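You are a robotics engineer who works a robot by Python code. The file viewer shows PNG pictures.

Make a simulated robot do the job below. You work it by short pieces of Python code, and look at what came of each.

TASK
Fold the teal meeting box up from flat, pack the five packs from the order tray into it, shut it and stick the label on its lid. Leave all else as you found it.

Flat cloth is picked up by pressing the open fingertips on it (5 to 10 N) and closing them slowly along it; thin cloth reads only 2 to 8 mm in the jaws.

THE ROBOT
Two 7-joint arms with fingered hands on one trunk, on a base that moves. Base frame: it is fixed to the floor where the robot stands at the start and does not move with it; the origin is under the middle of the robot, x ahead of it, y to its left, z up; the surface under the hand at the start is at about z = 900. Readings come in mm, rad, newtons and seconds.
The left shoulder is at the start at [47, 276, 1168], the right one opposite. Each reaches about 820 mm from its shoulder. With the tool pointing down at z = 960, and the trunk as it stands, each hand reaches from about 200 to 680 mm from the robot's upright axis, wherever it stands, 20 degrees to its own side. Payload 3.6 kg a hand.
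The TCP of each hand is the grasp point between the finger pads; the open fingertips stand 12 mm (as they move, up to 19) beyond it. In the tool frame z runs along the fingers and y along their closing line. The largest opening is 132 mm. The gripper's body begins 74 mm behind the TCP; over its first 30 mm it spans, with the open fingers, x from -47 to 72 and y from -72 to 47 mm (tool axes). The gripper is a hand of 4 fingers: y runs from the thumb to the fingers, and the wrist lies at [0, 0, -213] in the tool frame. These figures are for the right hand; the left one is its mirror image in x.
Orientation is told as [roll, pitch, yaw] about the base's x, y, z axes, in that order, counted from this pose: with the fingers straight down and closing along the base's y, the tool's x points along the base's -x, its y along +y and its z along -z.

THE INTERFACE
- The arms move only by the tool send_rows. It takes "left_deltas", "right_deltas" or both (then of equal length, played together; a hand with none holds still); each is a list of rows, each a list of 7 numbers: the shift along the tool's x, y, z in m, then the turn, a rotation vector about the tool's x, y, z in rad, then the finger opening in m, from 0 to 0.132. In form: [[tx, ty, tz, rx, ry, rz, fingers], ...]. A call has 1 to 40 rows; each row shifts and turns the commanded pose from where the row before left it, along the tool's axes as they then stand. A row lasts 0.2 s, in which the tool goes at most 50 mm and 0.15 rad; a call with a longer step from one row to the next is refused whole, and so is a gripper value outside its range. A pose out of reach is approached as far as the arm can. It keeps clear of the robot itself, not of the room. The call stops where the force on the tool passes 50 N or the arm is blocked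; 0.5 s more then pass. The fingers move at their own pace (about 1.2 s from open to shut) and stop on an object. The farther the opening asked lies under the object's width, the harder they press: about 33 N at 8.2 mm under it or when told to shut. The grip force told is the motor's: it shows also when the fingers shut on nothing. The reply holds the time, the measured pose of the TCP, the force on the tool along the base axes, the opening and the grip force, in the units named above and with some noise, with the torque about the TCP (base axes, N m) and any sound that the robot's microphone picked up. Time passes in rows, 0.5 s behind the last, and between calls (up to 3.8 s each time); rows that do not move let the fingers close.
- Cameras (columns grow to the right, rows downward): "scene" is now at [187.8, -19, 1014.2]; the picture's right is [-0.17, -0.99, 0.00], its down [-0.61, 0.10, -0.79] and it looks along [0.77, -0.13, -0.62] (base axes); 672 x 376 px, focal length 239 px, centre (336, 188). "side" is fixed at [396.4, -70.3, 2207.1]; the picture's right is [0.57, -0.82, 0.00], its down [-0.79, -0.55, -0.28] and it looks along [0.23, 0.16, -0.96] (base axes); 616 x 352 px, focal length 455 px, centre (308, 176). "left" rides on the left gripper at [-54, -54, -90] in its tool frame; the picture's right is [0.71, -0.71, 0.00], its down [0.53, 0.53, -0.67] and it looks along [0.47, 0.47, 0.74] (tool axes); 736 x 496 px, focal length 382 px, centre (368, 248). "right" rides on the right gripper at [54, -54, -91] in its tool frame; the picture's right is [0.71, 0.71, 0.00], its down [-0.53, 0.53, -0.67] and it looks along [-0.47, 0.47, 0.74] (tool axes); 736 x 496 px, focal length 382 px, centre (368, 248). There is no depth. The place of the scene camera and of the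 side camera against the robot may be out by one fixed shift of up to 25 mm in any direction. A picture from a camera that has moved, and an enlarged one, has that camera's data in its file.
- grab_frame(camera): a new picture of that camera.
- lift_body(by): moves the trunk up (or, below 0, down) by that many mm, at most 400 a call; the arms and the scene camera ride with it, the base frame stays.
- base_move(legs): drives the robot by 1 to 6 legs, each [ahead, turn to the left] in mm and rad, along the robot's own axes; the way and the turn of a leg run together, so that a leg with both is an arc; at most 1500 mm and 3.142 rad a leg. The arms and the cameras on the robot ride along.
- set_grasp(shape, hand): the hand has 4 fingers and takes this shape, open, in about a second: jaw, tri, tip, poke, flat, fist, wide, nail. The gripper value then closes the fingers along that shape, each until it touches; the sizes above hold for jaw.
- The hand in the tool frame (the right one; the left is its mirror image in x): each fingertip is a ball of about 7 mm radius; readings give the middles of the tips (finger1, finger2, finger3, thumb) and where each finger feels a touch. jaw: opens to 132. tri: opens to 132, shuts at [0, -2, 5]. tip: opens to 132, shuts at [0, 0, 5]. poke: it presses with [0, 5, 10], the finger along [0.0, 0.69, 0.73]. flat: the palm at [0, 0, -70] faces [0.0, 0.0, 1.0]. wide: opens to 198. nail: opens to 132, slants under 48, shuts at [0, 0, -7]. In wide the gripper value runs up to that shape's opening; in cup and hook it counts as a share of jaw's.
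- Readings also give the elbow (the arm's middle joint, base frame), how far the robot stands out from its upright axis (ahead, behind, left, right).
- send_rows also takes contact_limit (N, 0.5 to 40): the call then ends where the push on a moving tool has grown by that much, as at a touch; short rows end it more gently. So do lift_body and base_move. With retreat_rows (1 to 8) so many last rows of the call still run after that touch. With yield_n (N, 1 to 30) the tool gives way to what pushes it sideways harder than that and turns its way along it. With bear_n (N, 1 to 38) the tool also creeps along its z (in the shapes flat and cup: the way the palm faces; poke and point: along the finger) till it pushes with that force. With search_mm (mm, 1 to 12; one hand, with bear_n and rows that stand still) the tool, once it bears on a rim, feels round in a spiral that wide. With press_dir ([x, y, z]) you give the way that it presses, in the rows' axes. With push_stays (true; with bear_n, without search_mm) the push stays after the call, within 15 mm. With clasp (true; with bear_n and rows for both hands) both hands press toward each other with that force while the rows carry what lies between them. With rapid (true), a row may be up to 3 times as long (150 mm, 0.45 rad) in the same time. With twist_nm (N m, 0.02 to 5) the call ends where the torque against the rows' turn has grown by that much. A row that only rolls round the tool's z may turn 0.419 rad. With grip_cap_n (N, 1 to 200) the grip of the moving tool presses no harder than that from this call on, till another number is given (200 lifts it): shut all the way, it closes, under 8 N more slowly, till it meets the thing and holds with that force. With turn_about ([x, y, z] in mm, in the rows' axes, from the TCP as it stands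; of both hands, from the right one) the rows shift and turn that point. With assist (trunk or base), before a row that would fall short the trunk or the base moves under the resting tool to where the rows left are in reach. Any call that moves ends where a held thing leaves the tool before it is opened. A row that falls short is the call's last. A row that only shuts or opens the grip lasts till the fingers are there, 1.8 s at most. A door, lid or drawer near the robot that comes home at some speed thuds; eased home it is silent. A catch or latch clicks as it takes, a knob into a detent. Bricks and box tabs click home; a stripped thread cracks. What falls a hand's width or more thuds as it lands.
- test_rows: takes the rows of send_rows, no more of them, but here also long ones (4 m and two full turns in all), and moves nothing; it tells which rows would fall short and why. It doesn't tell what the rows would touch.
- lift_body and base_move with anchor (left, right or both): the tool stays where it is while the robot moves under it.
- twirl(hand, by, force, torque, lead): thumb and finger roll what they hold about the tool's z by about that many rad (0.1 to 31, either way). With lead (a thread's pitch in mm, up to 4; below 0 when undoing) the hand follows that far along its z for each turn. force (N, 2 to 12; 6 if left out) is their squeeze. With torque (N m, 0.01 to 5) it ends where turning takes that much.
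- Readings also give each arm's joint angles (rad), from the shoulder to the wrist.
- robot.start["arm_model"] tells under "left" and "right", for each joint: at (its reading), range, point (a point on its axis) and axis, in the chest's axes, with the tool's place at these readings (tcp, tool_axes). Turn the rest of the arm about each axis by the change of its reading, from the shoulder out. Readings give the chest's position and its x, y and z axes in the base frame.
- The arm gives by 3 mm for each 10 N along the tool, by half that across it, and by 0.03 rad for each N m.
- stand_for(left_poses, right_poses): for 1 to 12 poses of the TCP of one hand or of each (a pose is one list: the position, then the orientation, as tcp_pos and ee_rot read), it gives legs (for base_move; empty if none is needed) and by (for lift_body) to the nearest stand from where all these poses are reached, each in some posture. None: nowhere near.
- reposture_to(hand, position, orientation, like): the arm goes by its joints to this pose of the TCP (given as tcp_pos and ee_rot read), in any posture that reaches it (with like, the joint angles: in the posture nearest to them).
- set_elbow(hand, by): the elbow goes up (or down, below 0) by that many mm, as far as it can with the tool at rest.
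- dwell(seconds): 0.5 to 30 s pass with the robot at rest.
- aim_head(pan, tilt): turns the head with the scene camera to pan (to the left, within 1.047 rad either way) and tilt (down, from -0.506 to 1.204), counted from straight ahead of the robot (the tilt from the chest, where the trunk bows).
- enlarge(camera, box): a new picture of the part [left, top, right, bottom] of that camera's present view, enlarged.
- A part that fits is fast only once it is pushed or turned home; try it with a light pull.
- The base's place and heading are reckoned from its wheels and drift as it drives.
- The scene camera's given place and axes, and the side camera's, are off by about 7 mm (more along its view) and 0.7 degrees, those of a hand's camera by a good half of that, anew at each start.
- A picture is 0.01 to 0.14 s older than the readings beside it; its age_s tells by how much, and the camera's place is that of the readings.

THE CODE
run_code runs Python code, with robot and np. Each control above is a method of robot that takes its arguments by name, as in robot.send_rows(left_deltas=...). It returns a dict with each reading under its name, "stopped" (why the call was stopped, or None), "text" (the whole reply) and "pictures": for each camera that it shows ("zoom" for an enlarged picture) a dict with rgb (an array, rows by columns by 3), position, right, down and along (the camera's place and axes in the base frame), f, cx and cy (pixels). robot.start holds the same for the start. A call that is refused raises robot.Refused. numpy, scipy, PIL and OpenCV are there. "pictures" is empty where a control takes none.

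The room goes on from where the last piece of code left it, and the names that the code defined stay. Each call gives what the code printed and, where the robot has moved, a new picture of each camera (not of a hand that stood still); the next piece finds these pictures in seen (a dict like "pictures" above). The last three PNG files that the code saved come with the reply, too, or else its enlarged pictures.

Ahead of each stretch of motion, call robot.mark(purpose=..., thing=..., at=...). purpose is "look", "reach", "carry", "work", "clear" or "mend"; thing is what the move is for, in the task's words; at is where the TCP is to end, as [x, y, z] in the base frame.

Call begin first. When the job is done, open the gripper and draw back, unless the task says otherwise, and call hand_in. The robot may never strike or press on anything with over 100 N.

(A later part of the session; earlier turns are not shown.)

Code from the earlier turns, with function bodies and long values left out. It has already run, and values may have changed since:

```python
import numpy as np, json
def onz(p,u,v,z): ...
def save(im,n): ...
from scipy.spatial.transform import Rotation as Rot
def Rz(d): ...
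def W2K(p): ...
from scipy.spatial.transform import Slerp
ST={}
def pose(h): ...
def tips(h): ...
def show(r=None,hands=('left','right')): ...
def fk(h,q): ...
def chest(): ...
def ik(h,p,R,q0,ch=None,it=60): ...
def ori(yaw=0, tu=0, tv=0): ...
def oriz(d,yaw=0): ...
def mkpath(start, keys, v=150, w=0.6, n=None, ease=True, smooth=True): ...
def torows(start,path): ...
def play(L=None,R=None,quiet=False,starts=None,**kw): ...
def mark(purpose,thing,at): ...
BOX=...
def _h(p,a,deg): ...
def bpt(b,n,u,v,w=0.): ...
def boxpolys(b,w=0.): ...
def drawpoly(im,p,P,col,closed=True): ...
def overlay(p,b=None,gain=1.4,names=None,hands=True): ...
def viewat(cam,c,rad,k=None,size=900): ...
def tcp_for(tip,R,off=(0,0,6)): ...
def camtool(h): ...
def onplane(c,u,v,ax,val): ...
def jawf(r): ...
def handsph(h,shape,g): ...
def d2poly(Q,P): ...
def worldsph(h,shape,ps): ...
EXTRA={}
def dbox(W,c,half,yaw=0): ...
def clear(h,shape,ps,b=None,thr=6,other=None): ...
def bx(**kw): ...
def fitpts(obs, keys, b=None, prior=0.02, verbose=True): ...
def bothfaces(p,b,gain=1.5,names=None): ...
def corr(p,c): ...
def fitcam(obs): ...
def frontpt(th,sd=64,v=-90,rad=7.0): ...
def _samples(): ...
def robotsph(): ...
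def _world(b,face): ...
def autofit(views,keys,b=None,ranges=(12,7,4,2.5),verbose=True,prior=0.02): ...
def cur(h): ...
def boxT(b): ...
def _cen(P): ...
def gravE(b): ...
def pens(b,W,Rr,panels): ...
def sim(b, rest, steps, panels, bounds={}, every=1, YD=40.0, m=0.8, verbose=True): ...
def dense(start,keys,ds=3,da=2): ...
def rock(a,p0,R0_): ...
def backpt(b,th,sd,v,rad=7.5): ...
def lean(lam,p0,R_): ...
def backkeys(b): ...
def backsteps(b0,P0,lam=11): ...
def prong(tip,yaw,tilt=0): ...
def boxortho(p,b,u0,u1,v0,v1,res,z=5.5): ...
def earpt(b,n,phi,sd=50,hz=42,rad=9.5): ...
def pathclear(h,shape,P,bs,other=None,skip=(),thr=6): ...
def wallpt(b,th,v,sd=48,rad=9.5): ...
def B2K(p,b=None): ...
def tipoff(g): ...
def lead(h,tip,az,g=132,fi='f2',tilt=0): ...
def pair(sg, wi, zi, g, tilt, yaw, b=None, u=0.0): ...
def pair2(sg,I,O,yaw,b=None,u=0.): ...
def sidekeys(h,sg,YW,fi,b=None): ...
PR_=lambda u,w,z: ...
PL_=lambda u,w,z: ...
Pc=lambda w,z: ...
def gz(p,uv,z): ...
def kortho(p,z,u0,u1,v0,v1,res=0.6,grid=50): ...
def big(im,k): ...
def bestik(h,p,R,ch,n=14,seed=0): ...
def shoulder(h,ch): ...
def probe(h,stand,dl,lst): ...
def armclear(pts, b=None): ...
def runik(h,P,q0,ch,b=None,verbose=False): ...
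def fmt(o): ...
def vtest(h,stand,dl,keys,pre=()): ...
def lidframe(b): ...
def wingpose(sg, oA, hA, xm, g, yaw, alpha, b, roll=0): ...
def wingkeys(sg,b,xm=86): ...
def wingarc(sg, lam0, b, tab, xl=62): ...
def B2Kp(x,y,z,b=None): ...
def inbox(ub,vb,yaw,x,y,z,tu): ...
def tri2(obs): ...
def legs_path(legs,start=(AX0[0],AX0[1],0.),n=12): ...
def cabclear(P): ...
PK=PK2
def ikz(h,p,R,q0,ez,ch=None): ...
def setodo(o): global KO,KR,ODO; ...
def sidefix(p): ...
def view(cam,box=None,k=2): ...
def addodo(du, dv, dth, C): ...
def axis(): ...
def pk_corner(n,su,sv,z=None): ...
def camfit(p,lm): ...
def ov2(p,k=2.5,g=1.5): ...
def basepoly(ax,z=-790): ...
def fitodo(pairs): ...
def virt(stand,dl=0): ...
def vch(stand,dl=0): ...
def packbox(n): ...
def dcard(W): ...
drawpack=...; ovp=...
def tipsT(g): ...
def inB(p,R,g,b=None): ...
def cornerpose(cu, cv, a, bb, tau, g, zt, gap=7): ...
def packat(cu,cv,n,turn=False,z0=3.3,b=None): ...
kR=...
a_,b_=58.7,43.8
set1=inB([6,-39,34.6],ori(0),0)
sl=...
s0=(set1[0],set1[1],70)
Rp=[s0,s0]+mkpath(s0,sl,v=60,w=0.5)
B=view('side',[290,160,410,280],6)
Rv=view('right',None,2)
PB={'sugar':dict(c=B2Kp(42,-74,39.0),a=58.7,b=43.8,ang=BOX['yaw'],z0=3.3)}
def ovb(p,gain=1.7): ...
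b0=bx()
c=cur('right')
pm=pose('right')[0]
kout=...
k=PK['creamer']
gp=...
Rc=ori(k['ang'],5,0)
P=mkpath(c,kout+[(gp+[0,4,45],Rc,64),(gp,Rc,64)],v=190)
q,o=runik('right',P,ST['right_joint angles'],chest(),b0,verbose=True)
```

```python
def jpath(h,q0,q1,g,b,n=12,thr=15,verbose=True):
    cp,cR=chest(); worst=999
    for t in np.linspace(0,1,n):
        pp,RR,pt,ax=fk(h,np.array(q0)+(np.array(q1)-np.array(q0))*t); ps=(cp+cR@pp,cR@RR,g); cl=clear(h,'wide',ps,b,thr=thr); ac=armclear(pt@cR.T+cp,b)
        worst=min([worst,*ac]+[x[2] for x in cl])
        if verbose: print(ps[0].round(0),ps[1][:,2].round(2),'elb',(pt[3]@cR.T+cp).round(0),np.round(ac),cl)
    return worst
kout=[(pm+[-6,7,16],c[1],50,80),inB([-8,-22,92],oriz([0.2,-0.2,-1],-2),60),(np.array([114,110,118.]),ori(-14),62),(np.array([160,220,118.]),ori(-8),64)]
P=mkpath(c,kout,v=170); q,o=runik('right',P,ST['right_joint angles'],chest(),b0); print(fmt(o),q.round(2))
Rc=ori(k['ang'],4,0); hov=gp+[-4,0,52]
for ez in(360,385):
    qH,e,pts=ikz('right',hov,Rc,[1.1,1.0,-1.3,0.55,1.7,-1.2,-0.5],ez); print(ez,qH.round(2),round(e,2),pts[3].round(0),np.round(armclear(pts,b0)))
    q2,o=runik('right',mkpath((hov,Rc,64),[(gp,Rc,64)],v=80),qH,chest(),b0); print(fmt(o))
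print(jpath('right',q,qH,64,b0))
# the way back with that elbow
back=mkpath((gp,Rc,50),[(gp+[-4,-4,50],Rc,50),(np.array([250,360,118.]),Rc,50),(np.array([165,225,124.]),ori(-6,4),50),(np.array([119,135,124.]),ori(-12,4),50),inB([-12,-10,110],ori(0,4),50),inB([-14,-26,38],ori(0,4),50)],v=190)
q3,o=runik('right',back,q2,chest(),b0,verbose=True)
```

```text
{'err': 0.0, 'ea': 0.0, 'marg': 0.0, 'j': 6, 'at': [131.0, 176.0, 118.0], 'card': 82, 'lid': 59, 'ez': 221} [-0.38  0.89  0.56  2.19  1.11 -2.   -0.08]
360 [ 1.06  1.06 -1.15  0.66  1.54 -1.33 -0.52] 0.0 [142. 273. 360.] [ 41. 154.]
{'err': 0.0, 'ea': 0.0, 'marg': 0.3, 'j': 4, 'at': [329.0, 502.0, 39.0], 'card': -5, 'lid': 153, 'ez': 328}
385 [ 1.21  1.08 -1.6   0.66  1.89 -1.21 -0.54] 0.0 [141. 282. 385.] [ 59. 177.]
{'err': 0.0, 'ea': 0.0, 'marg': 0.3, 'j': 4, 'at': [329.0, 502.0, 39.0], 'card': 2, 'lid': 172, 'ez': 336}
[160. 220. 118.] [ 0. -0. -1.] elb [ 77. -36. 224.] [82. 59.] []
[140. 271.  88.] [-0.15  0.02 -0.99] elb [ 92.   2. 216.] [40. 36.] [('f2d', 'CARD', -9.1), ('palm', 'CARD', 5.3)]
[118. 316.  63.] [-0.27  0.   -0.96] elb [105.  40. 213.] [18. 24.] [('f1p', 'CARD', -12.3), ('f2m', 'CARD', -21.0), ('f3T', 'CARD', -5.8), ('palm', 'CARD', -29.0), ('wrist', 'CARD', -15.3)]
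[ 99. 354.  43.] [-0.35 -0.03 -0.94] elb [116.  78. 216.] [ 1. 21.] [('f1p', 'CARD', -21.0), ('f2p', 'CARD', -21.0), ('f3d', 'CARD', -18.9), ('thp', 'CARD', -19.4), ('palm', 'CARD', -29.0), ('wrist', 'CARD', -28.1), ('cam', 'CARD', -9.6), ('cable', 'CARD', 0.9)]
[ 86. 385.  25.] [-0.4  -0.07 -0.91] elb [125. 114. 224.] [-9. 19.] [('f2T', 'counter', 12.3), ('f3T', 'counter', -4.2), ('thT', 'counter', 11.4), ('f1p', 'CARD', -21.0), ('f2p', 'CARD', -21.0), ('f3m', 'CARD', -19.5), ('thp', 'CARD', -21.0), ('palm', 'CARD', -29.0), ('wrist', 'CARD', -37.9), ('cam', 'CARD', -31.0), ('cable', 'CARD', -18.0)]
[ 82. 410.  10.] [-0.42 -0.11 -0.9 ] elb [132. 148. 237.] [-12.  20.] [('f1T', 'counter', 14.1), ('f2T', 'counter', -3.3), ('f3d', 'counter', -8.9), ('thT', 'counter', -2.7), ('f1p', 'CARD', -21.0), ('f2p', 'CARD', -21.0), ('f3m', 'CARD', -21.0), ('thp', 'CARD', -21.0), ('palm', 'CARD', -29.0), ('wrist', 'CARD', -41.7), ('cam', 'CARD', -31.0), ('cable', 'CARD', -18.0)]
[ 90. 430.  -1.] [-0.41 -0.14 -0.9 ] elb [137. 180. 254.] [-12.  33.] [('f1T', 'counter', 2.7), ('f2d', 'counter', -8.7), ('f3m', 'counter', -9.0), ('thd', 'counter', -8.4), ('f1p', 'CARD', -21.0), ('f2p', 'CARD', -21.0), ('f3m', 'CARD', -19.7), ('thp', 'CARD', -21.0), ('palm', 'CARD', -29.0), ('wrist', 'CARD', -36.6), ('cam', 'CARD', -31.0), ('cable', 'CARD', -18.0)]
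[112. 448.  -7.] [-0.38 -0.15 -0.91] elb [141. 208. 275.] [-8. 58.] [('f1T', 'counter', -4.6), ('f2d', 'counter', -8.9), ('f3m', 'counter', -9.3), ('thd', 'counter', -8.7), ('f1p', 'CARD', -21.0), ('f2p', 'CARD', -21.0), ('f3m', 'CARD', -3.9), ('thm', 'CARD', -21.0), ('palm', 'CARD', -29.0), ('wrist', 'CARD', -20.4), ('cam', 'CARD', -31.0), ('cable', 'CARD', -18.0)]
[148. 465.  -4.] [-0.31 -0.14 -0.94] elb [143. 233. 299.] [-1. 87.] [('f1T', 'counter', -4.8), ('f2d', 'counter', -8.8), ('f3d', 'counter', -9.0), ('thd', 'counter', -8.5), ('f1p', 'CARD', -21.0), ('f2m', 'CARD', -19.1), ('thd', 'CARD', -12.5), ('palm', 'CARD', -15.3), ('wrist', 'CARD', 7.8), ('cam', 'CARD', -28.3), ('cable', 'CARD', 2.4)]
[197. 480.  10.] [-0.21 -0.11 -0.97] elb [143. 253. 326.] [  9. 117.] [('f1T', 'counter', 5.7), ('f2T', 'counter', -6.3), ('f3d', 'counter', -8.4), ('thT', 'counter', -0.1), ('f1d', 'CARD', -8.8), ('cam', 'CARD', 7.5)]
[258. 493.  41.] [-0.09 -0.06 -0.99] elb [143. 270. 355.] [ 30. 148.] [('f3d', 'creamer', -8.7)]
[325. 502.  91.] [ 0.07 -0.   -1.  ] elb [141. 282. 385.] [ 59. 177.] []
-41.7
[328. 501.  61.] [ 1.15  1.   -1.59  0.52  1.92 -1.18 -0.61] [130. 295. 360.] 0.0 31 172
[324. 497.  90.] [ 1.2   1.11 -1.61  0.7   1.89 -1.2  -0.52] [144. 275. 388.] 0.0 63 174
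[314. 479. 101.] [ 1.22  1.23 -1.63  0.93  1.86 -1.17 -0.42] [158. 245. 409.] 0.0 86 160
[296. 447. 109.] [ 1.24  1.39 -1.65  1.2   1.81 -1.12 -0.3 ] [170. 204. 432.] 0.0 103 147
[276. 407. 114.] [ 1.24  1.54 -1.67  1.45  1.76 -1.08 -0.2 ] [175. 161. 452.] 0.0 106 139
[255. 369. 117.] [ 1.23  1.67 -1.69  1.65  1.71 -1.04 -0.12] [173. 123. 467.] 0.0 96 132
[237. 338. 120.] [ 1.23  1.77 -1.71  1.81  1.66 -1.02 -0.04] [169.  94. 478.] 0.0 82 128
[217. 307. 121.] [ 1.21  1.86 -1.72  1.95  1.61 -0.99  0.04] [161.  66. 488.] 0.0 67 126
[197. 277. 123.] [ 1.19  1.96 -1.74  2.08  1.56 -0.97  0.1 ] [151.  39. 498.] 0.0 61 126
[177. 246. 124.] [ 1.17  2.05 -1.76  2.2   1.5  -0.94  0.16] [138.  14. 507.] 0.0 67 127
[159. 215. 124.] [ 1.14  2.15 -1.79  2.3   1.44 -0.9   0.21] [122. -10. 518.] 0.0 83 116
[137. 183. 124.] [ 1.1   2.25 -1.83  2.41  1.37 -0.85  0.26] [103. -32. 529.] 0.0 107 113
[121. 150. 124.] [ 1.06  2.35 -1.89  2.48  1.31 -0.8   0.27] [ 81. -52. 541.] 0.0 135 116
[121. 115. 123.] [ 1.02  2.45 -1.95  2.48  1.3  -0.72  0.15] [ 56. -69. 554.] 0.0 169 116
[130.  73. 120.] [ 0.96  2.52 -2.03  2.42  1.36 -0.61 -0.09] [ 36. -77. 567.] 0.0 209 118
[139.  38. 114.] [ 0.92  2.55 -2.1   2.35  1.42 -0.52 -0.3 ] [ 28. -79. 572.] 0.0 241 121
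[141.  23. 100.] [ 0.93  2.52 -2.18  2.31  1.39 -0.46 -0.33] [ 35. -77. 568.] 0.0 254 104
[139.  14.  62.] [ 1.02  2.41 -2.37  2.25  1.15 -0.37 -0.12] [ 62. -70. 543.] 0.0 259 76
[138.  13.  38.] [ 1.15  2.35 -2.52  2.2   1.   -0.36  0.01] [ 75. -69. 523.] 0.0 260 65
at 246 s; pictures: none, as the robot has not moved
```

```python
def leanR(yaw,tu,tv): return ori(yaw,tu,tv)
k=PK['creamer']
for lean_ in(12,15):
  for dz in(0,60,100):
    Rc=ori(-180+k['ang'],lean_,0); gp=k['c']*[1,1,0]+[0,6,0]+[0,0,30.5]-5*Rc[:,2]
    P1=mkpath(c,kout[:3]+[(np.array([165,225,120.]),ori(-35),64)],v=170); q,o=runik('right',P1,ST['right_joint angles'],chest(),b0)
    ez=(fk('right',q)[2][3]@chest()[1].T+chest()[0])[2]
    if dz: q=ikz('right',P1[-1][0],P1[-1][1],q,ez+dz)[0]
    P2=mkpath(P1[-1],[(np.array([262,335,112.]),ori(-95,4),64),(gp+[-10,4,48],Rc,64),(gp,Rc,64)],v=170,w=0.72); q2,o2=runik('right',P2,q,chest(),b0)
    pts=fk('right',q2)[2]@chest()[1].T+chest()[0]
    print(lean_,dz,len(P2),fmt(o2),q2.round(2),pts[3].round(0))
```

```text
12 0 21 {'err': 0.0, 'ea': 0.0, 'marg': 0.0, 'j': 6, 'at': [188.0, 246.0, 119.0], 'card': -50, 'lid': 11, 'ez': 210} [ 0.76  0.62  0.27  0.72  0.16 -1.51  2.41] [ 85. 291. 248.]
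12 60 21 {'err': 0.0, 'ea': 0.0, 'marg': 0.18, 'j': 6, 'at': [268.0, 349.0, 111.0], 'card': -36, 'lid': 14, 'ez': 246} [ 0.75  0.72 -0.    0.72  0.42 -1.48  2.52] [101. 278. 258.]
12 100 21 {'err': 0.0, 'ea': 0.0, 'marg': 0.29, 'j': 6, 'at': [285.0, 408.0, 107.0], 'card': -26, 'lid': 24, 'ez': 268} [ 0.75  0.78 -0.19  0.72  0.6  -1.45  2.58] [111. 271. 268.]
15 0 21 {'err': 0.0, 'ea': 0.0, 'marg': 0.0, 'j': 6, 'at': [188.0, 246.0, 119.0], 'card': -57, 'lid': 11, 'ez': 209} [ 0.72  0.6   0.26  0.8   0.12 -1.51  2.44] [ 80. 285. 236.]
15 60 21 {'err': 0.0, 'ea': 0.0, 'marg': 0.18, 'j': 6, 'at': [261.0, 333.0, 112.0], 'card': -39, 'lid': 14, 'ez': 243} [ 0.71  0.71 -0.01  0.8   0.38 -1.48  2.56] [ 99. 270. 248.]
15 100 21 {'err': 0.0, 'ea': 0.0, 'marg': 0.31, 'j': 6, 'at': [285.0, 409.0, 107.0], 'card': -26, 'lid': 23, 'ez': 259} [ 0.71  0.78 -0.19  0.8   0.55 -1.45  2.63] [110. 263. 259.]
at 246 s; pictures: none, as the robot has not moved
```

```python
def elb(q): return fk('right',q)[2][3]@chest()[1].T+chest()[0]
for lean_ in(12,):
  for dz in(0,60,110,160):
    Rc=ori(90+k['ang'],lean_,0); gp=k['c']*[1,1,0]+[0,6,0]+[0,0,30.5]-5*Rc[:,2]
    P1=mkpath(c,kout[:2]+[(np.array([114,110,118.]),ori(-8),62),(np.array([165,228,120.]),ori(15),64)],v=170); q,o=runik('right',P1,ST['right_joint angles'],chest(),b0)
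    if dz: q=ikz('right',P1[-1][0],P1[-1][1],q,elb(q)[2]+dz)[0]
    P2=mkpath(P1[-1],[(np.array([262,335,112.]),ori(55,4),64),(gp+[-10,4,48],Rc,64),(gp,Rc,64)],v=170,w=0.72); q2,o2=runik('right',P2,q,chest(),b0)
    print(lean_,dz,q.round(2),elb(q).round(0),len(P2),fmt(o2),q2.round(2),elb(q2).round(0))
    P3=mkpath(P2[-1],[(gp+[-6,-2,50],Rc,50),(np.array([262,345,120.]),ori(55,8),50),(np.array([168,228,124.]),ori(12,4,-8),50),(np.array([119,135,124.]),ori(-8,0,-12),50),inB([-14,-14,110],ori(0,0,-12),50),inB([-15,-30,38],ori(0,0,-12),50)],v=170,w=0.72)
    q3,o3=runik('right',P3,q2,chest(),b0); print('    back',fmt(o3),q3.round(2),elb(q3).round(0))
for ez in(290,320,350,380):
    qq,e,pts=ikz('right',gp,Rc,q2,ez); print(ez,qq.round(2),pts[3].round(0),np.round(armclear(pts,b0)))
```

```text
12 0 [-0.37  0.94  0.54  2.17  1.13 -1.96 -0.46] [ 87. -32. 234.] 13 {'err': 0.0, 'ea': 0.0, 'marg': 0.06, 'j': 6, 'at': [177.0, 237.0, 120.0], 'card': -14, 'lid': 27, 'ez': 239} [ 0.78  0.86 -0.44  0.72  0.82 -1.39 -2.06] [122. 265. 283.]
    back {'err': 0.0, 'ea': 0.0, 'marg': 0.0, 'j': 6, 'at': [162.0, 218.0, 124.0], 'card': -6, 'lid': 32, 'ez': 261} [-0.99  0.69  0.66  2.18  0.94 -1.68 -0.54] [ -43. -169.  280.]
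12 60 [-0.5   1.14  0.49  2.16  1.27 -1.74 -0.36] [108. -53. 294.] 13 {'err': 0.0, 'ea': 0.0, 'marg': 0.28, 'j': 6, 'at': [177.0, 237.0, 120.0], 'card': -9, 'lid': 45, 'ez': 291} [ 0.8   0.9  -0.55  0.72  0.91 -1.36 -2.04] [126. 264. 291.]
    back {'err': 0.0, 'ea': 0.0, 'marg': 0.03, 'j': 1, 'at': [138.0, 17.0, 96.0], 'card': 0, 'lid': 47, 'ez': 297} [-1.07  0.79  0.61  2.18  1.   -1.57 -0.46] [ -25. -175.  314.]
12 110 [-0.63  1.3   0.47  2.15  1.35 -1.56 -0.32] [121. -58. 344.] 13 {'err': 0.0, 'ea': 0.0, 'marg': 0.41, 'j': 4, 'at': [177.0, 237.0, 120.0], 'card': -6, 'lid': 57, 'ez': 296} [ 0.82  0.92 -0.63  0.72  0.98 -1.33 -2.02] [128. 263. 296.]
    back {'err': 0.0, 'ea': 0.0, 'marg': 0.0, 'j': 1, 'at': [138.0, 29.0, 112.0], 'card': 4, 'lid': 59, 'ez': 303} [-1.09  0.82  0.6   2.18  1.01 -1.54 -0.44] [ -20. -176.  323.]
12 160 [-0.78  1.45  0.49  2.14  1.43 -1.37 -0.28] [130. -53. 394.] 13 {'err': 0.0, 'ea': 0.0, 'marg': 0.42, 'j': 1, 'at': [177.0, 237.0, 120.0], 'card': -3, 'lid': 66, 'ez': 301} [ 0.83  0.93 -0.7   0.73  1.04 -1.31 -2.01] [130. 263. 301.]
    back {'err': 0.0, 'ea': 0.0, 'marg': 0.0, 'j': 1, 'at': [133.0, 55.0, 118.0], 'card': 7, 'lid': 64, 'ez': 308} [-1.09  0.82  0.6   2.18  1.02 -1.54 -0.44] [ -20. -176.  323.]
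290 [ 0.8   0.89 -0.54  0.72  0.91 -1.36 -2.04] [125. 264. 290.] [-10. 112.]
320 [ 0.91  0.99 -0.98  0.73  1.25 -1.23 -1.96] [136. 264. 320.] [  8. 124.]
350 [ 1.06  1.04 -1.45  0.73  1.6  -1.08 -1.94] [139. 274. 350.] [ 24. 148.]
380 [ 1.26  1.01 -2.01  0.73  2.05 -0.92 -1.99] [132. 296. 380.] [ 39. 186.]
at 246 s; pictures: none, as the robot has not moved
```

```python
def cycle(n,Rpick,gp,Rplace,tgt,slide=None):
    sl=Slerp([0,1],Rot.from_matrix([Rz(-6)@Rplace,Rpick])); f=lambda t:sl(t).as_matrix()
    hov=gp-48*Rpick[:,2]*[0.5,0.5,1]
    out=[(np.array([116,125,120.]),f(0),60),(np.array([168,228,120.]),f(0.25),60),(np.array([262,335,112.]),f(0.65),60),(hov,Rpick,60),(gp,Rpick,60)]
    back=[(hov,Rpick,50),(np.array([262,340,122.]),f(0.65),50),(np.array([168,228,126.]),f(0.25),50),(np.array([119,135,126.]),f(0),50),inB([tgt[0]-6,tgt[1]*0.6,105],Rplace,50),inB(tgt,Rplace,50)]+([slide] if slide else [])+[inB([-15,tgt[1]*0.5,105],Rplace,50)]
    return out+back
cyc={'creamer':cycle('creamer',ori(90,12,0),PK['creamer']['c']*[1,1,0]+[0,6,35],ori(0,0,-12),(-15,-30,36),inB([-15,-72,48],ori(0,0,-35),50)),
'tea':cycle('tea',ori(90),PK['tea']['c']*[1,1,0]+[0,0,36],ori(0),(0,14,36),inB([0,-18,48],ori(0,0,-33),50)),
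'coffee':cycle('coffee',ori(38,18,0),PK['coffee']['c']*[1,1,0]+[0,0,27],ori(-45,0,-18),(0,48,27)),
'stir':cycle('stir',ori(-39),PK['stir']['c']*[1,1,0]+[0,0,23],ori(-45),(0,50,58))}
ax=axis(); print(ax)
for f_,dl in[(0,0),(0,50),(40,0),(40,50),(40,90)]:
    st=(ax[0]+f_*np.cos(np.radians(ax[2])),ax[1]+f_*np.sin(np.radians(ax[2])),ax[2]); ch=vch(st,dl); print(f_,dl,shoulder('right',ch).round(0))
    s0=inB([-8,-10,105],ori(0),60); q=ik('right',s0[0],s0[1],[-0.95,0.6,0.8,2.3,1.0,-1.8,-0.6],ch)[0]
    for n,keys in cyc.items():
        P=mkpath(s0,keys,v=170,w=0.72); q,o=runik('right',P,q,ch,b0); s0=P[-1]
        print('   ',n,fmt(o),'|',vtest('right',st,dl,[inB([-8,-10,105],ori(0),60)]+keys).split('\n')[0][:120])
```

```text
[-409.5   185.34   71.94]
0 0 [-137.  136.  416.]
    creamer {'err': 0.0, 'ea': 0.0, 'marg': 0.0, 'j': 6, 'at': [117.0, 108.0, 119.0], 'card': -7, 'lid': 40, 'ez': 261} | every row is in reach
    tea {'err': 0.0, 'ea': 0.0, 'marg': 0.08, 'j': 1, 'at': [145.0, 50.0, 110.0], 'card': 54, 'lid': 7, 'ez': 276} | every row is in reach
    coffee {'err': 0.0, 'ea': 0.0, 'marg': 0.0, 'j': 6, 'at': [116.0, 112.0, 120.0], 'card': 14, 'lid': 7, 'ez': 287} | every row is in reach
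    stir {'err': 0.0, 'ea': 0.0, 'marg': 0.06, 'j': 1, 'at': [140.0, 64.0, 105.0], 'card': 74, 'lid': 5, 'ez': 269} | every row is in reach
0 50 [-137.  136.  466.]
    creamer {'err': 0.0, 'ea': 0.0, 'marg': 0.0, 'j': 6, 'at': [118.0, 139.0, 120.0], 'card': -7, 'lid': 40, 'ez': 275} | every row is in reach
    tea {'err': 0.0, 'ea': 0.0, 'marg': 0.13, 'j': 1, 'at': [139.0, 46.0, 105.0], 'card': 40, 'lid': 7, 'ez': 290} | every row is in reach
    coffee {'err': 203.9, 'ea': 27.2, 'marg': 0.0, 'j': 4, 'at': [394.0, 450.0, 53.0], 'card': 4, 'lid': -36, 'ez': 286} | right hand would fall short: row 6 (row 6: the arm is stretched; short by 3.0 mm and 0.0 rad; another posture of the arm
    stir {'err': 217.7, 'ea': 29.3, 'marg': 0.0, 'j': 4, 'at': [131.0, 76.0, 110.0], 'card': 20, 'lid': -50, 'ez': 308} | every row is in reach
40 0 [-124.  174.  416.]
    creamer {'err': 0.0, 'ea': 0.0, 'marg': 0.0, 'j': 1, 'at': [132.0, 19.0, 99.0], 'card': 18, 'lid': 38, 'ez': 270} | every row is in reach
    tea {'err': 0.0, 'ea': 0.0, 'marg': 0.01, 'j': 1, 'at': [145.0, 50.0, 110.0], 'card': 68, 'lid': 7, 'ez': 274} | every row is in reach
    coffee {'err': 0.0, 'ea': 0.0, 'marg': 0.0, 'j': 6, 'at': [117.0, 131.0, 120.0], 'card': 25, 'lid': 7, 'ez': 283} | every row is in reach
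    stir {'err': 0.0, 'ea': 0.0, 'marg': 0.0, 'j': 1, 'at': [140.0, 64.0, 105.0], 'card': 74, 'lid': 1, 'ez': 269} | every row is in reach
40 50 [-124.  174.  466.]
    creamer {'err': 0.0, 'ea': 0.0, 'marg': 0.0, 'j': 6, 'at': [130.0, 170.0, 120.0], 'card': 5, 'lid': 40, 'ez': 277} | every row is in reach
    tea {'err': 0.0, 'ea': 0.0, 'marg': 0.07, 'j': 1, 'at': [139.0, 46.0, 105.0], 'card': 55, 'lid': 7, 'ez': 289} | every row is in reach
    coffee {'err': 0.0, 'ea': 0.0, 'marg': 0.0, 'j': 6, 'at': [127.0, 158.0, 120.0], 'card': 25, 'lid': 7, 'ez': 290} | every row is in reach
    stir {'err': 0.0, 'ea': 0.0, 'marg': 0.06, 'j': 1, 'at': [140.0, 64.0, 105.0], 'card': 74, 'lid': 18, 'ez': 275} | every row is in reach
40 90 [-124.  174.  506.]
    creamer {'err': 0.0, 'ea': 0.0, 'marg': 0.05, 'j': 6, 'at': [130.0, 170.0, 120.0], 'card': 3, 'lid': 40, 'ez': 292} | every row is in reach
    tea {'err': 0.0, 'ea': 0.0, 'marg': 0.11, 'j': 1, 'at': [139.0, 46.0, 105.0], 'card': 45, 'lid': 7, 'ez': 305} | every row is in reach
    coffee {'err': 0.0, 'ea': 0.0, 'marg': 0.0, 'j': 6, 'at': [116.0, 112.0, 120.0], 'card': 16, 'lid': 7, 'ez': 292} | every row is in reach
    stir {'err': 0.0, 'ea': 0.0, 'marg': 0.14, 'j': 1, 'at': [140.0, 64.0, 105.0], 'card': 71, 'lid': 39, 'ez': 287} | every row is in reach
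at 246 s; pictures: scene, side
```

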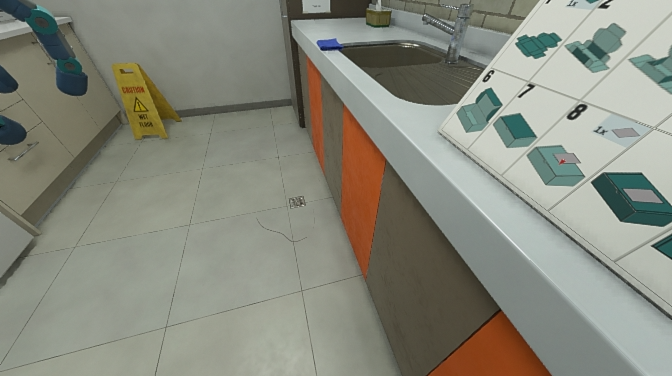

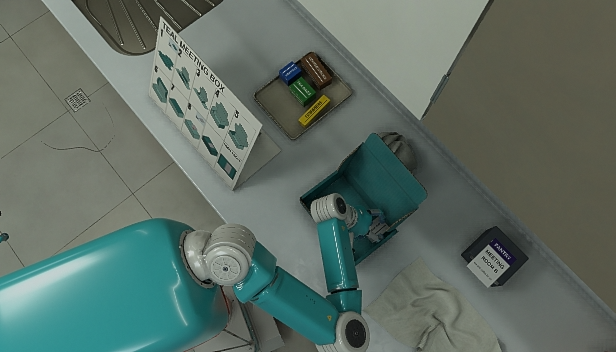

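```python
keys=kout[:2]+[(np.array([112,110,118.]),ori(-10),60),(np.array([150,205,120.]),ori(8),62),(np.array([218,282,118.]),ori(35,3),64)]
P=mkpath(c,keys,v=170,w=0.72)
print([(i,clear('right','wide',a,b0,thr=10)) for i,a in enumerate(P) if clear('right','wide',a,b0,thr=10)])
q,o=runik('right',P,ST['right_joint angles'],chest(),b0); print(fmt(o),elb(q).round(0))
st=(ax[0]+40*np.cos(np.radians(ax[2])),ax[1]+40*np.sin(np.radians(ax[2])),ax[2]); d=np.array([st[0]-ax[0],st[1]-ax[1],0]); pts=fk('right',q)[2]@chest()[1].T+chest()[0]
print([np.round(armclear(pts+d*t,b0)) for t in(0,.5,1,1.4)],clear('right','wide',(P[-1][0]+d*1.4,P[-1][1],64),b0,thr=25))
mark('reach','creamer pack',P[-1][0]); r=play(None,P)
B=view('side',[290,160,410,280],6); save(big(ovb(B),1.5),'a.png')
```

```text
[(0, [('f3d', 'back', 6.1), ('f3d', 'lid', 6.1), ('thd', 'eBR', 7.8), ('thd', 'sR', 9.9), ('thd', 'pR', 4.8), ('thd', 'iR', 3.7), ('f1T', 'sugar', 0.0), ('f2T', 'sugar', 1.2)])]
{'err': 0.0, 'ea': 0.0, 'marg': 0.0, 'j': 6, 'at': [119.0, 144.0, 119.0], 'card': 69, 'lid': 39, 'ez': 221} [126.  13. 261.]
[array([75., 39.]), array([71., 33.]), array([69., 28.]), array([67., 24.])] []
t 249.9 stopped: None
  > right joints allow a turn about the tool's z of: [3.84, -2.269]
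R p [216.4 281.5 117.9] z [ 0.04  0.01 -1.  ] y [-0.57  0.82 -0.01] F [-0.1  0.7 -0.1] g 63.2 0.1 wide q [-0.3   1.33  0.24  1.92  1.31 -1.58 -0.73] elb [147.  -6. 332.]
   tips [[185.3, 259.7, 111.3], [195.1, 313.1, 113.3], [247.9, 303.1, 113.9], [237.7, 250.7, 113.2]]
at 250 s; pictures: scene, right, side, a.png
```

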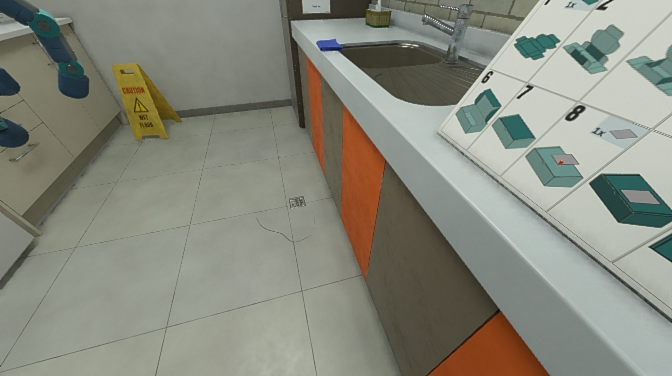

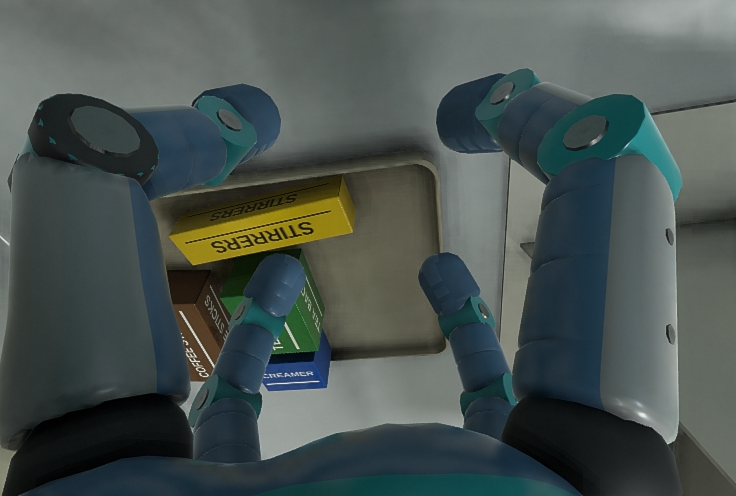

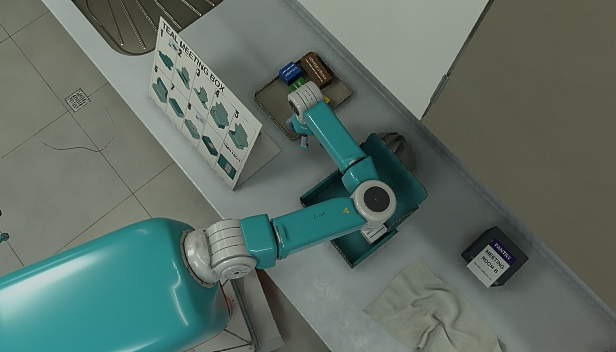

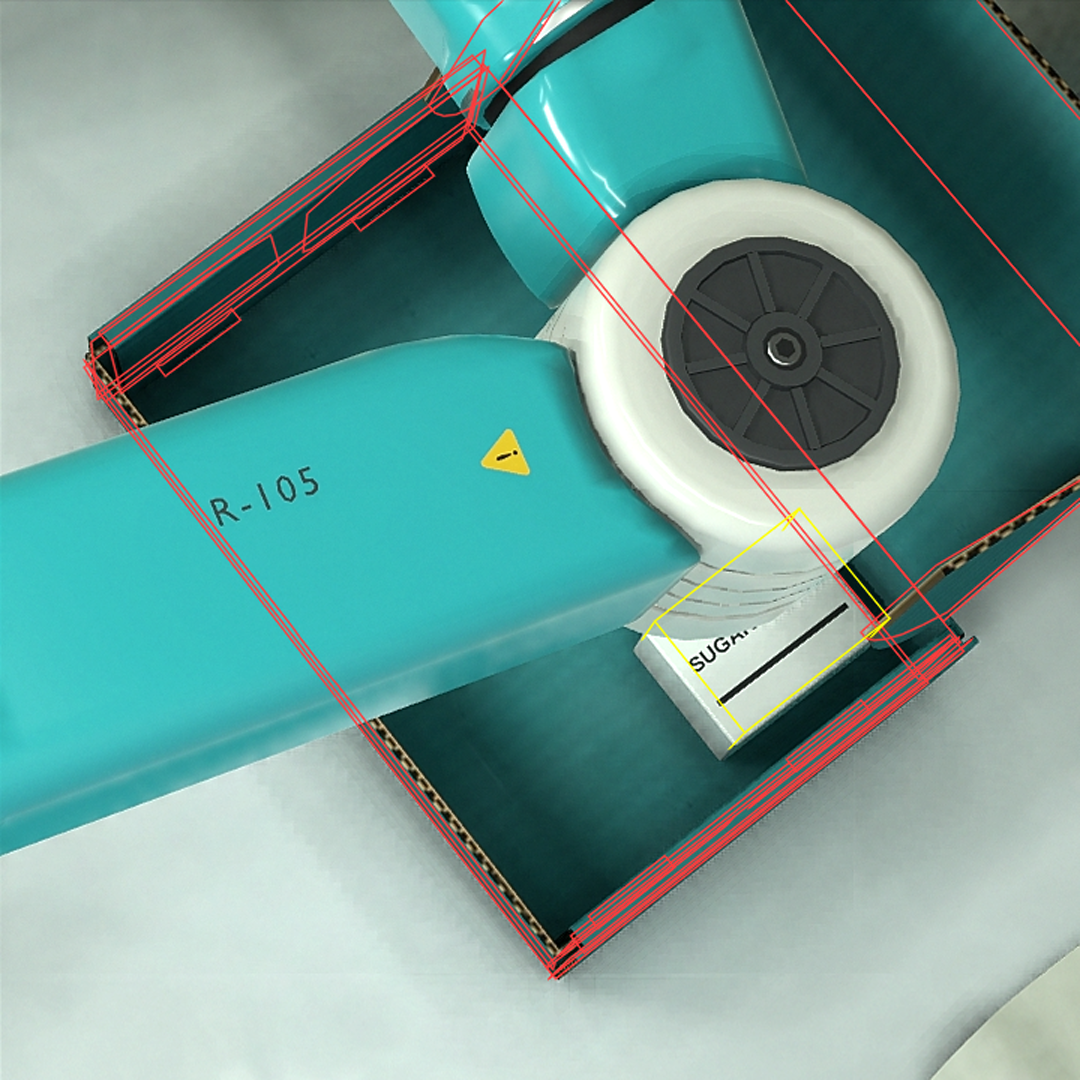

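```python
PB['sugar']['c']=B2Kp(39.5,-74.5,39.0); EXTRA['sugar']=packat(39.5,-74.5,'sugar')
mark('reach','creamer pack',P[-1][0]+d); r=robot.base_move(legs=[[40,0]]); show(r,['right']); print(axis())
k=PK['creamer']; Rc=ori(90+k['ang'],10,0); gp=k['c']*[1,1,0]+[0,7,30.5]-5*Rc[:,2]; hov=gp+[-5,3,42]
c=cur('right'); P=mkpath(c,[(np.array([280,410,105.]),ori(65,7),64),(hov,Rc,66)],v=170,w=0.72)
q,o=runik('right',P+[(gp,Rc,66)],ST['right_joint angles'],chest(),b0,verbose=True); print(fmt(o))
print([(i,clear('right','wide',a,b0,thr=10)) for i,a in enumerate(P+[(gp,Rc,66)]) if clear('right','wide',a,b0,thr=10)])
```

```text
t 251.3 stopped: None
R p [228.4 318.  118.4] z [ 0.04  0.01 -1.  ] y [-0.57  0.82 -0.01] F [ 0.2 -0.2 -0.3] g 63.2 0.2 wide q [-0.3   1.33  0.24  1.93  1.31 -1.58 -0.72] elb [157.  30. 332.]
   tips [[197.2, 296.3, 111.7], [207.1, 349.7, 113.9], [259.9, 339.5, 114.5], [249.7, 287.1, 113.6]]
[-397.59  223.94   71.94]
[235. 329. 118.] [-0.23  1.34  0.17  1.89  1.3  -1.57 -0.79] [164.  44. 333.] 0.0 79 64
[249. 352. 115.] [-0.08  1.36  0.03  1.81  1.28 -1.56 -0.93] [172.  69. 333.] 0.0 80 60
[263. 377. 111.] [ 0.07  1.34 -0.1   1.72  1.25 -1.56 -1.09] [177.  95. 329.] 0.0 79 57
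[276. 403. 106.] [ 0.21  1.3  -0.21  1.62  1.2  -1.57 -1.25] [179. 123. 321.] 0.0 76 55
[290. 430. 101.] [ 0.34  1.25 -0.3   1.5   1.15 -1.57 -1.43] [180. 153. 314.] 0.0 69 49
[303. 459.  92.] [ 0.47  1.18 -0.39  1.36  1.1  -1.55 -1.61] [177. 186. 308.] 0.0 58 54
[316. 490.  83.] [ 0.6   1.1  -0.47  1.18  1.04 -1.52 -1.8 ] [170. 223. 304.] 0.0 42 74
[323. 506.  77.] [ 0.67  1.06 -0.51  1.08  1.02 -1.5  -1.9 ] [165. 243. 303.] 0.0 30 89
[328. 503.  35.] [ 0.65  1.   -0.53  0.98  0.99 -1.4  -1.95] [156. 250. 287.] 0.0 18 87
{'err': 0.0, 'ea': 0.0, 'marg': 0.44, 'j': 6, 'at': [235.0, 329.0, 118.0], 'card': 18, 'lid': 49, 'ez': 287}
[(8, [('f1d', 'tea', -8.2), ('f1T', 'creamer', 3.1), ('f2T', 'creamer', 3.9), ('thT', 'creamer', 4.0), ('thd', 'coffee', 4.9)])]
at 251 s; pictures: scene, right, left, side
```

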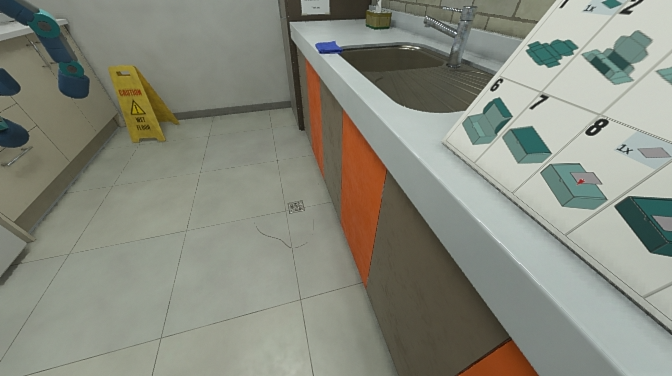

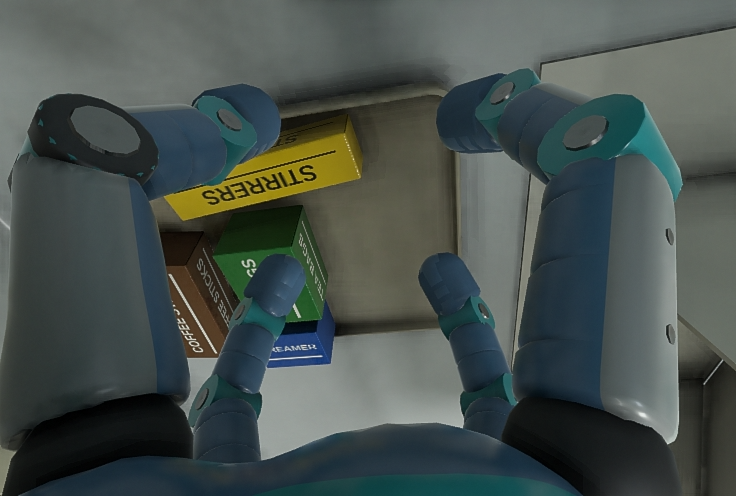

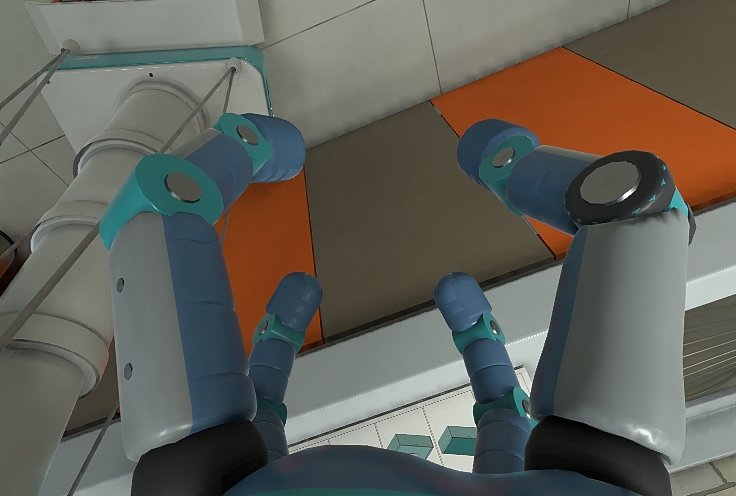

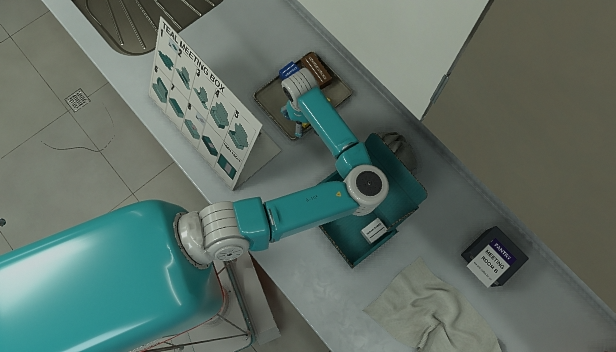

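```python
mark('reach','creamer pack',gp); r=play(None,P)
Rv=view('right',None,2); B=view('side',[235,30,375,190],6); names=['tea','creamer','coffee','stir']
save(ovp(Rv,names=names),'a.png'); save(big(ovp(B,names=names),1.2),'b.png')
q,o=runik('right',[(gp,Rc,66)],ST['right_joint angles'],chest(),b0,verbose=True)
```

```text
t 253.9 stopped: None
  > right joints allow a turn about the tool's z of: [5.934, -1.047]
R p [324.6 505.2  74.9] z [ 0.18 -0.   -0.98] y [-0.98 -0.   -0.18] F [0.  0.4 0.8] g 64.5 0.1 wide q [ 0.66  1.07 -0.5   1.09  1.02 -1.5  -1.9 ] elb [166. 245. 305.]
   tips [[325.5, 466.1, 70.3], [287.0, 505.0, 62.1], [326.1, 544.6, 69.5], [363.2, 504.9, 75.9]]
[328. 503.  35.] [ 0.64  1.01 -0.52  1.    0.99 -1.41 -1.94] [158. 249. 285.] 0.0 20 84
at 254 s; pictures: scene, right, side, a.png, b.png
```

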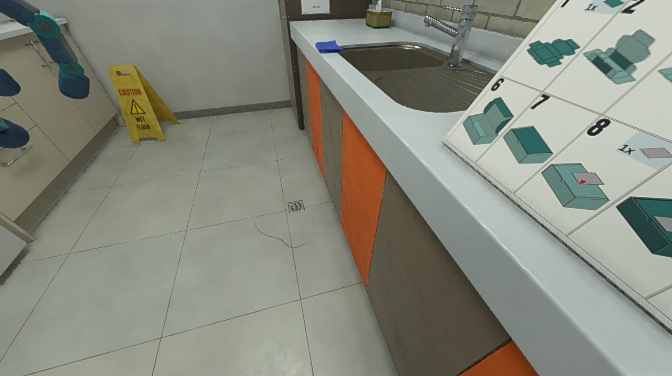

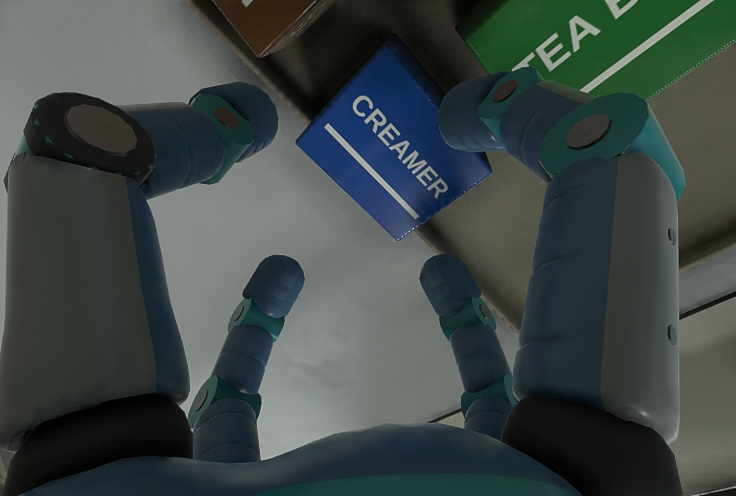

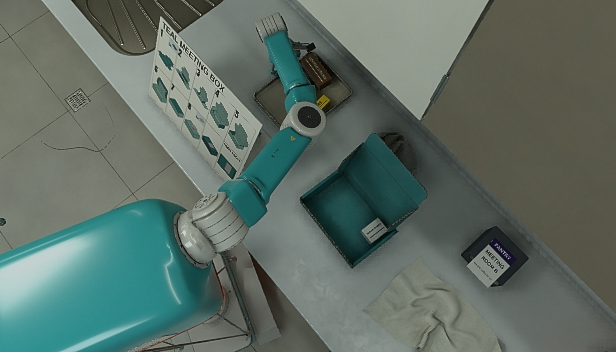

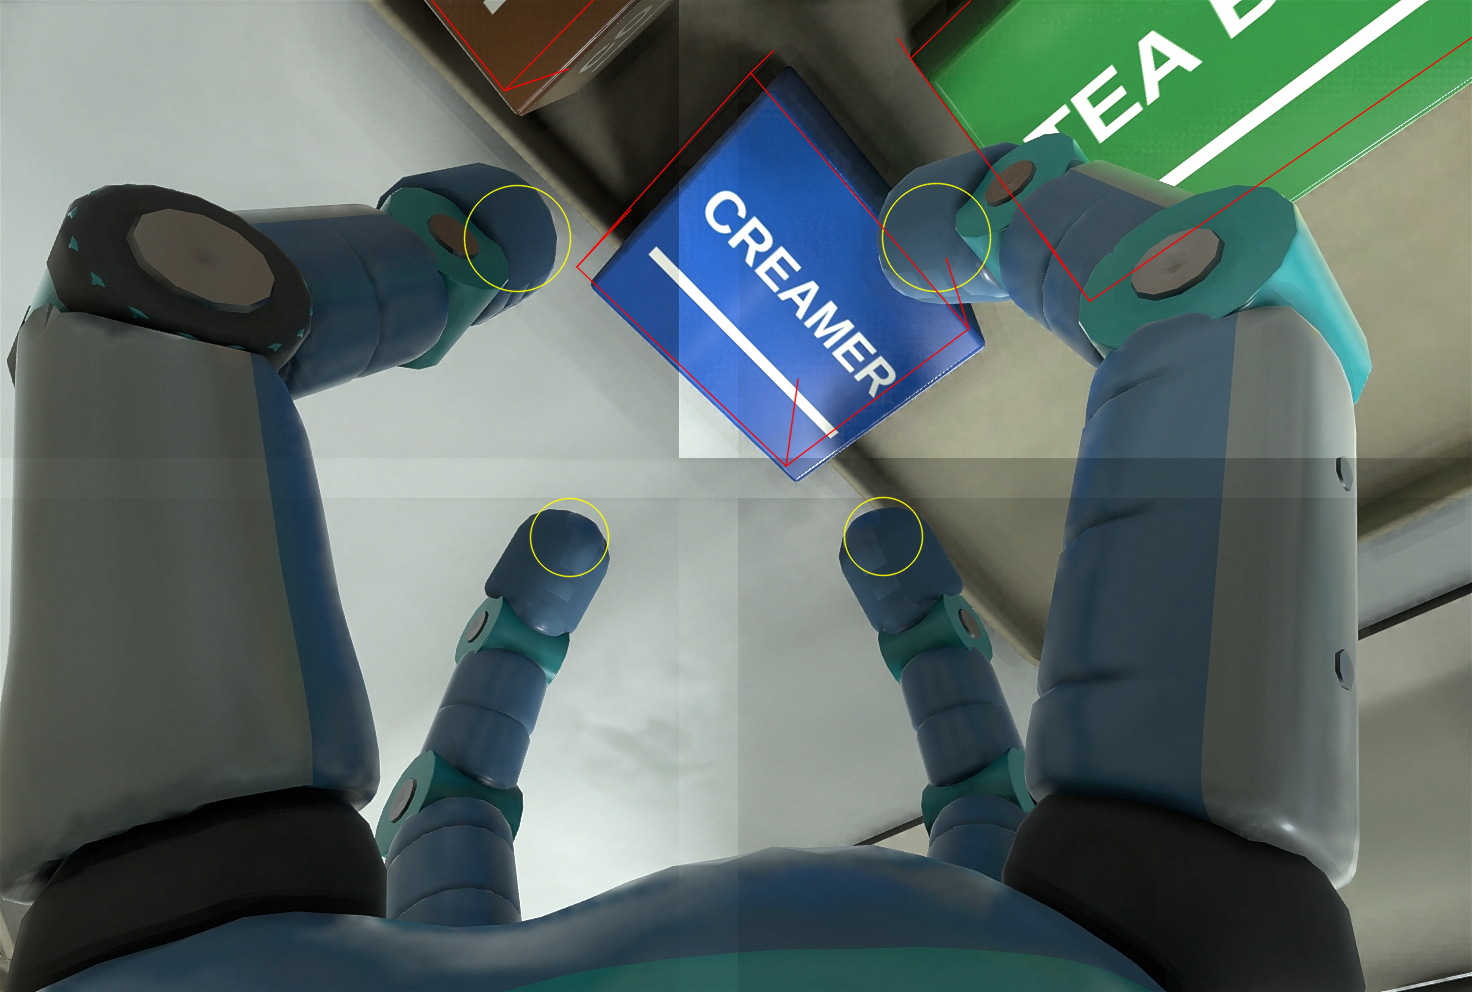

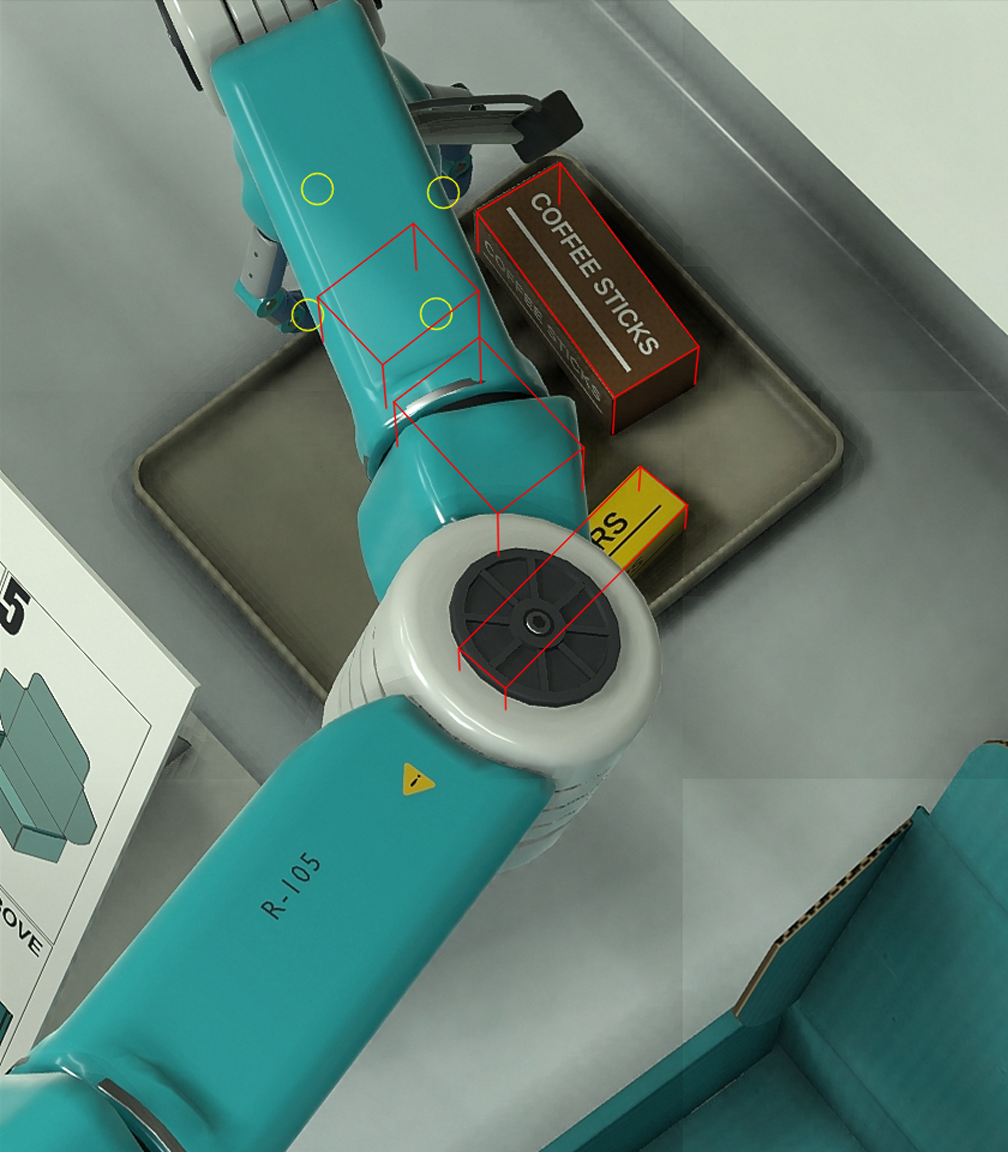

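```python
def meas(p,n,pts):
    k=PK[n]; D=np.array([W2K(onz(p,uv[0],uv[1],900+k['c'][2]))-pk_corner(n,*s) for s,uv in pts]); print(n,D.round(1).tolist()); return D.mean(0)
D=meas(Rv,'creamer',[((1,1),(592,285)),((-1,1),(793,482)),((-1,-1),(984,348))]); meas(Rv,'tea',[((1,1),(933,82))]); meas(Rv,'coffee',[((-1,1),(521,113))])
addodo(3.5,0,0,(0,0)); 
k=PK['creamer']; gp=k['c']*[1,1,0]+[0,6,30.5]-5*Rc[:,2]
c=cur('right'); P=mkpath(c,[(gp+[0,4.5,22],Rc,66,70),(gp+[0,4,10],Rc,66,40),(gp,Rc,66,25)],v=70)
mark('reach','creamer pack',gp); r=play(None,P,contact_limit=8)
Rv=view('right',None,2); save(ovp(Rv,names=names),'a.png')
```

```text
creamer [[-3.9, 0.5, -0.0], [-3.7, 1.5, -0.0], [-4.6, 0.1, -0.0]]
tea [[-4.6, -0.5, -0.0]]
coffee [[-3.9, 0.7, 0.0]]
t 256.4 stopped: stopped in row 6 (right hand): the force on the tool changed by as much as was asked; the commanded pose now lies on the row's line, as far along as the tool got
  > right_touch: [[54.8, 1.5, -3.6], -, -, -]
  > right joints allow a turn about the tool's z of: [5.76, -1.047]
  > stopped in row 6 (right hand): the force on the tool changed by as much as was asked; the commanded pose now lies on the row's line, as far along as the tool got
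R p [326.7 506.8  42.4] z [ 0.18 -0.   -0.98] y [-0.98 -0.01 -0.18] F [-0.   0.6  1.9] g 64.5 0.0 wide q [ 0.64  1.02 -0.51  1.03  0.99 -1.43 -1.92] elb [164. 248. 290.]
   tips [[328.2, 468.5, 36.5], [289.1, 506.4, 29.6], [327.8, 546.2, 37.1], [365.3, 506.9, 43.4]]
at 256 s; pictures: scene, right, side, a.png
```

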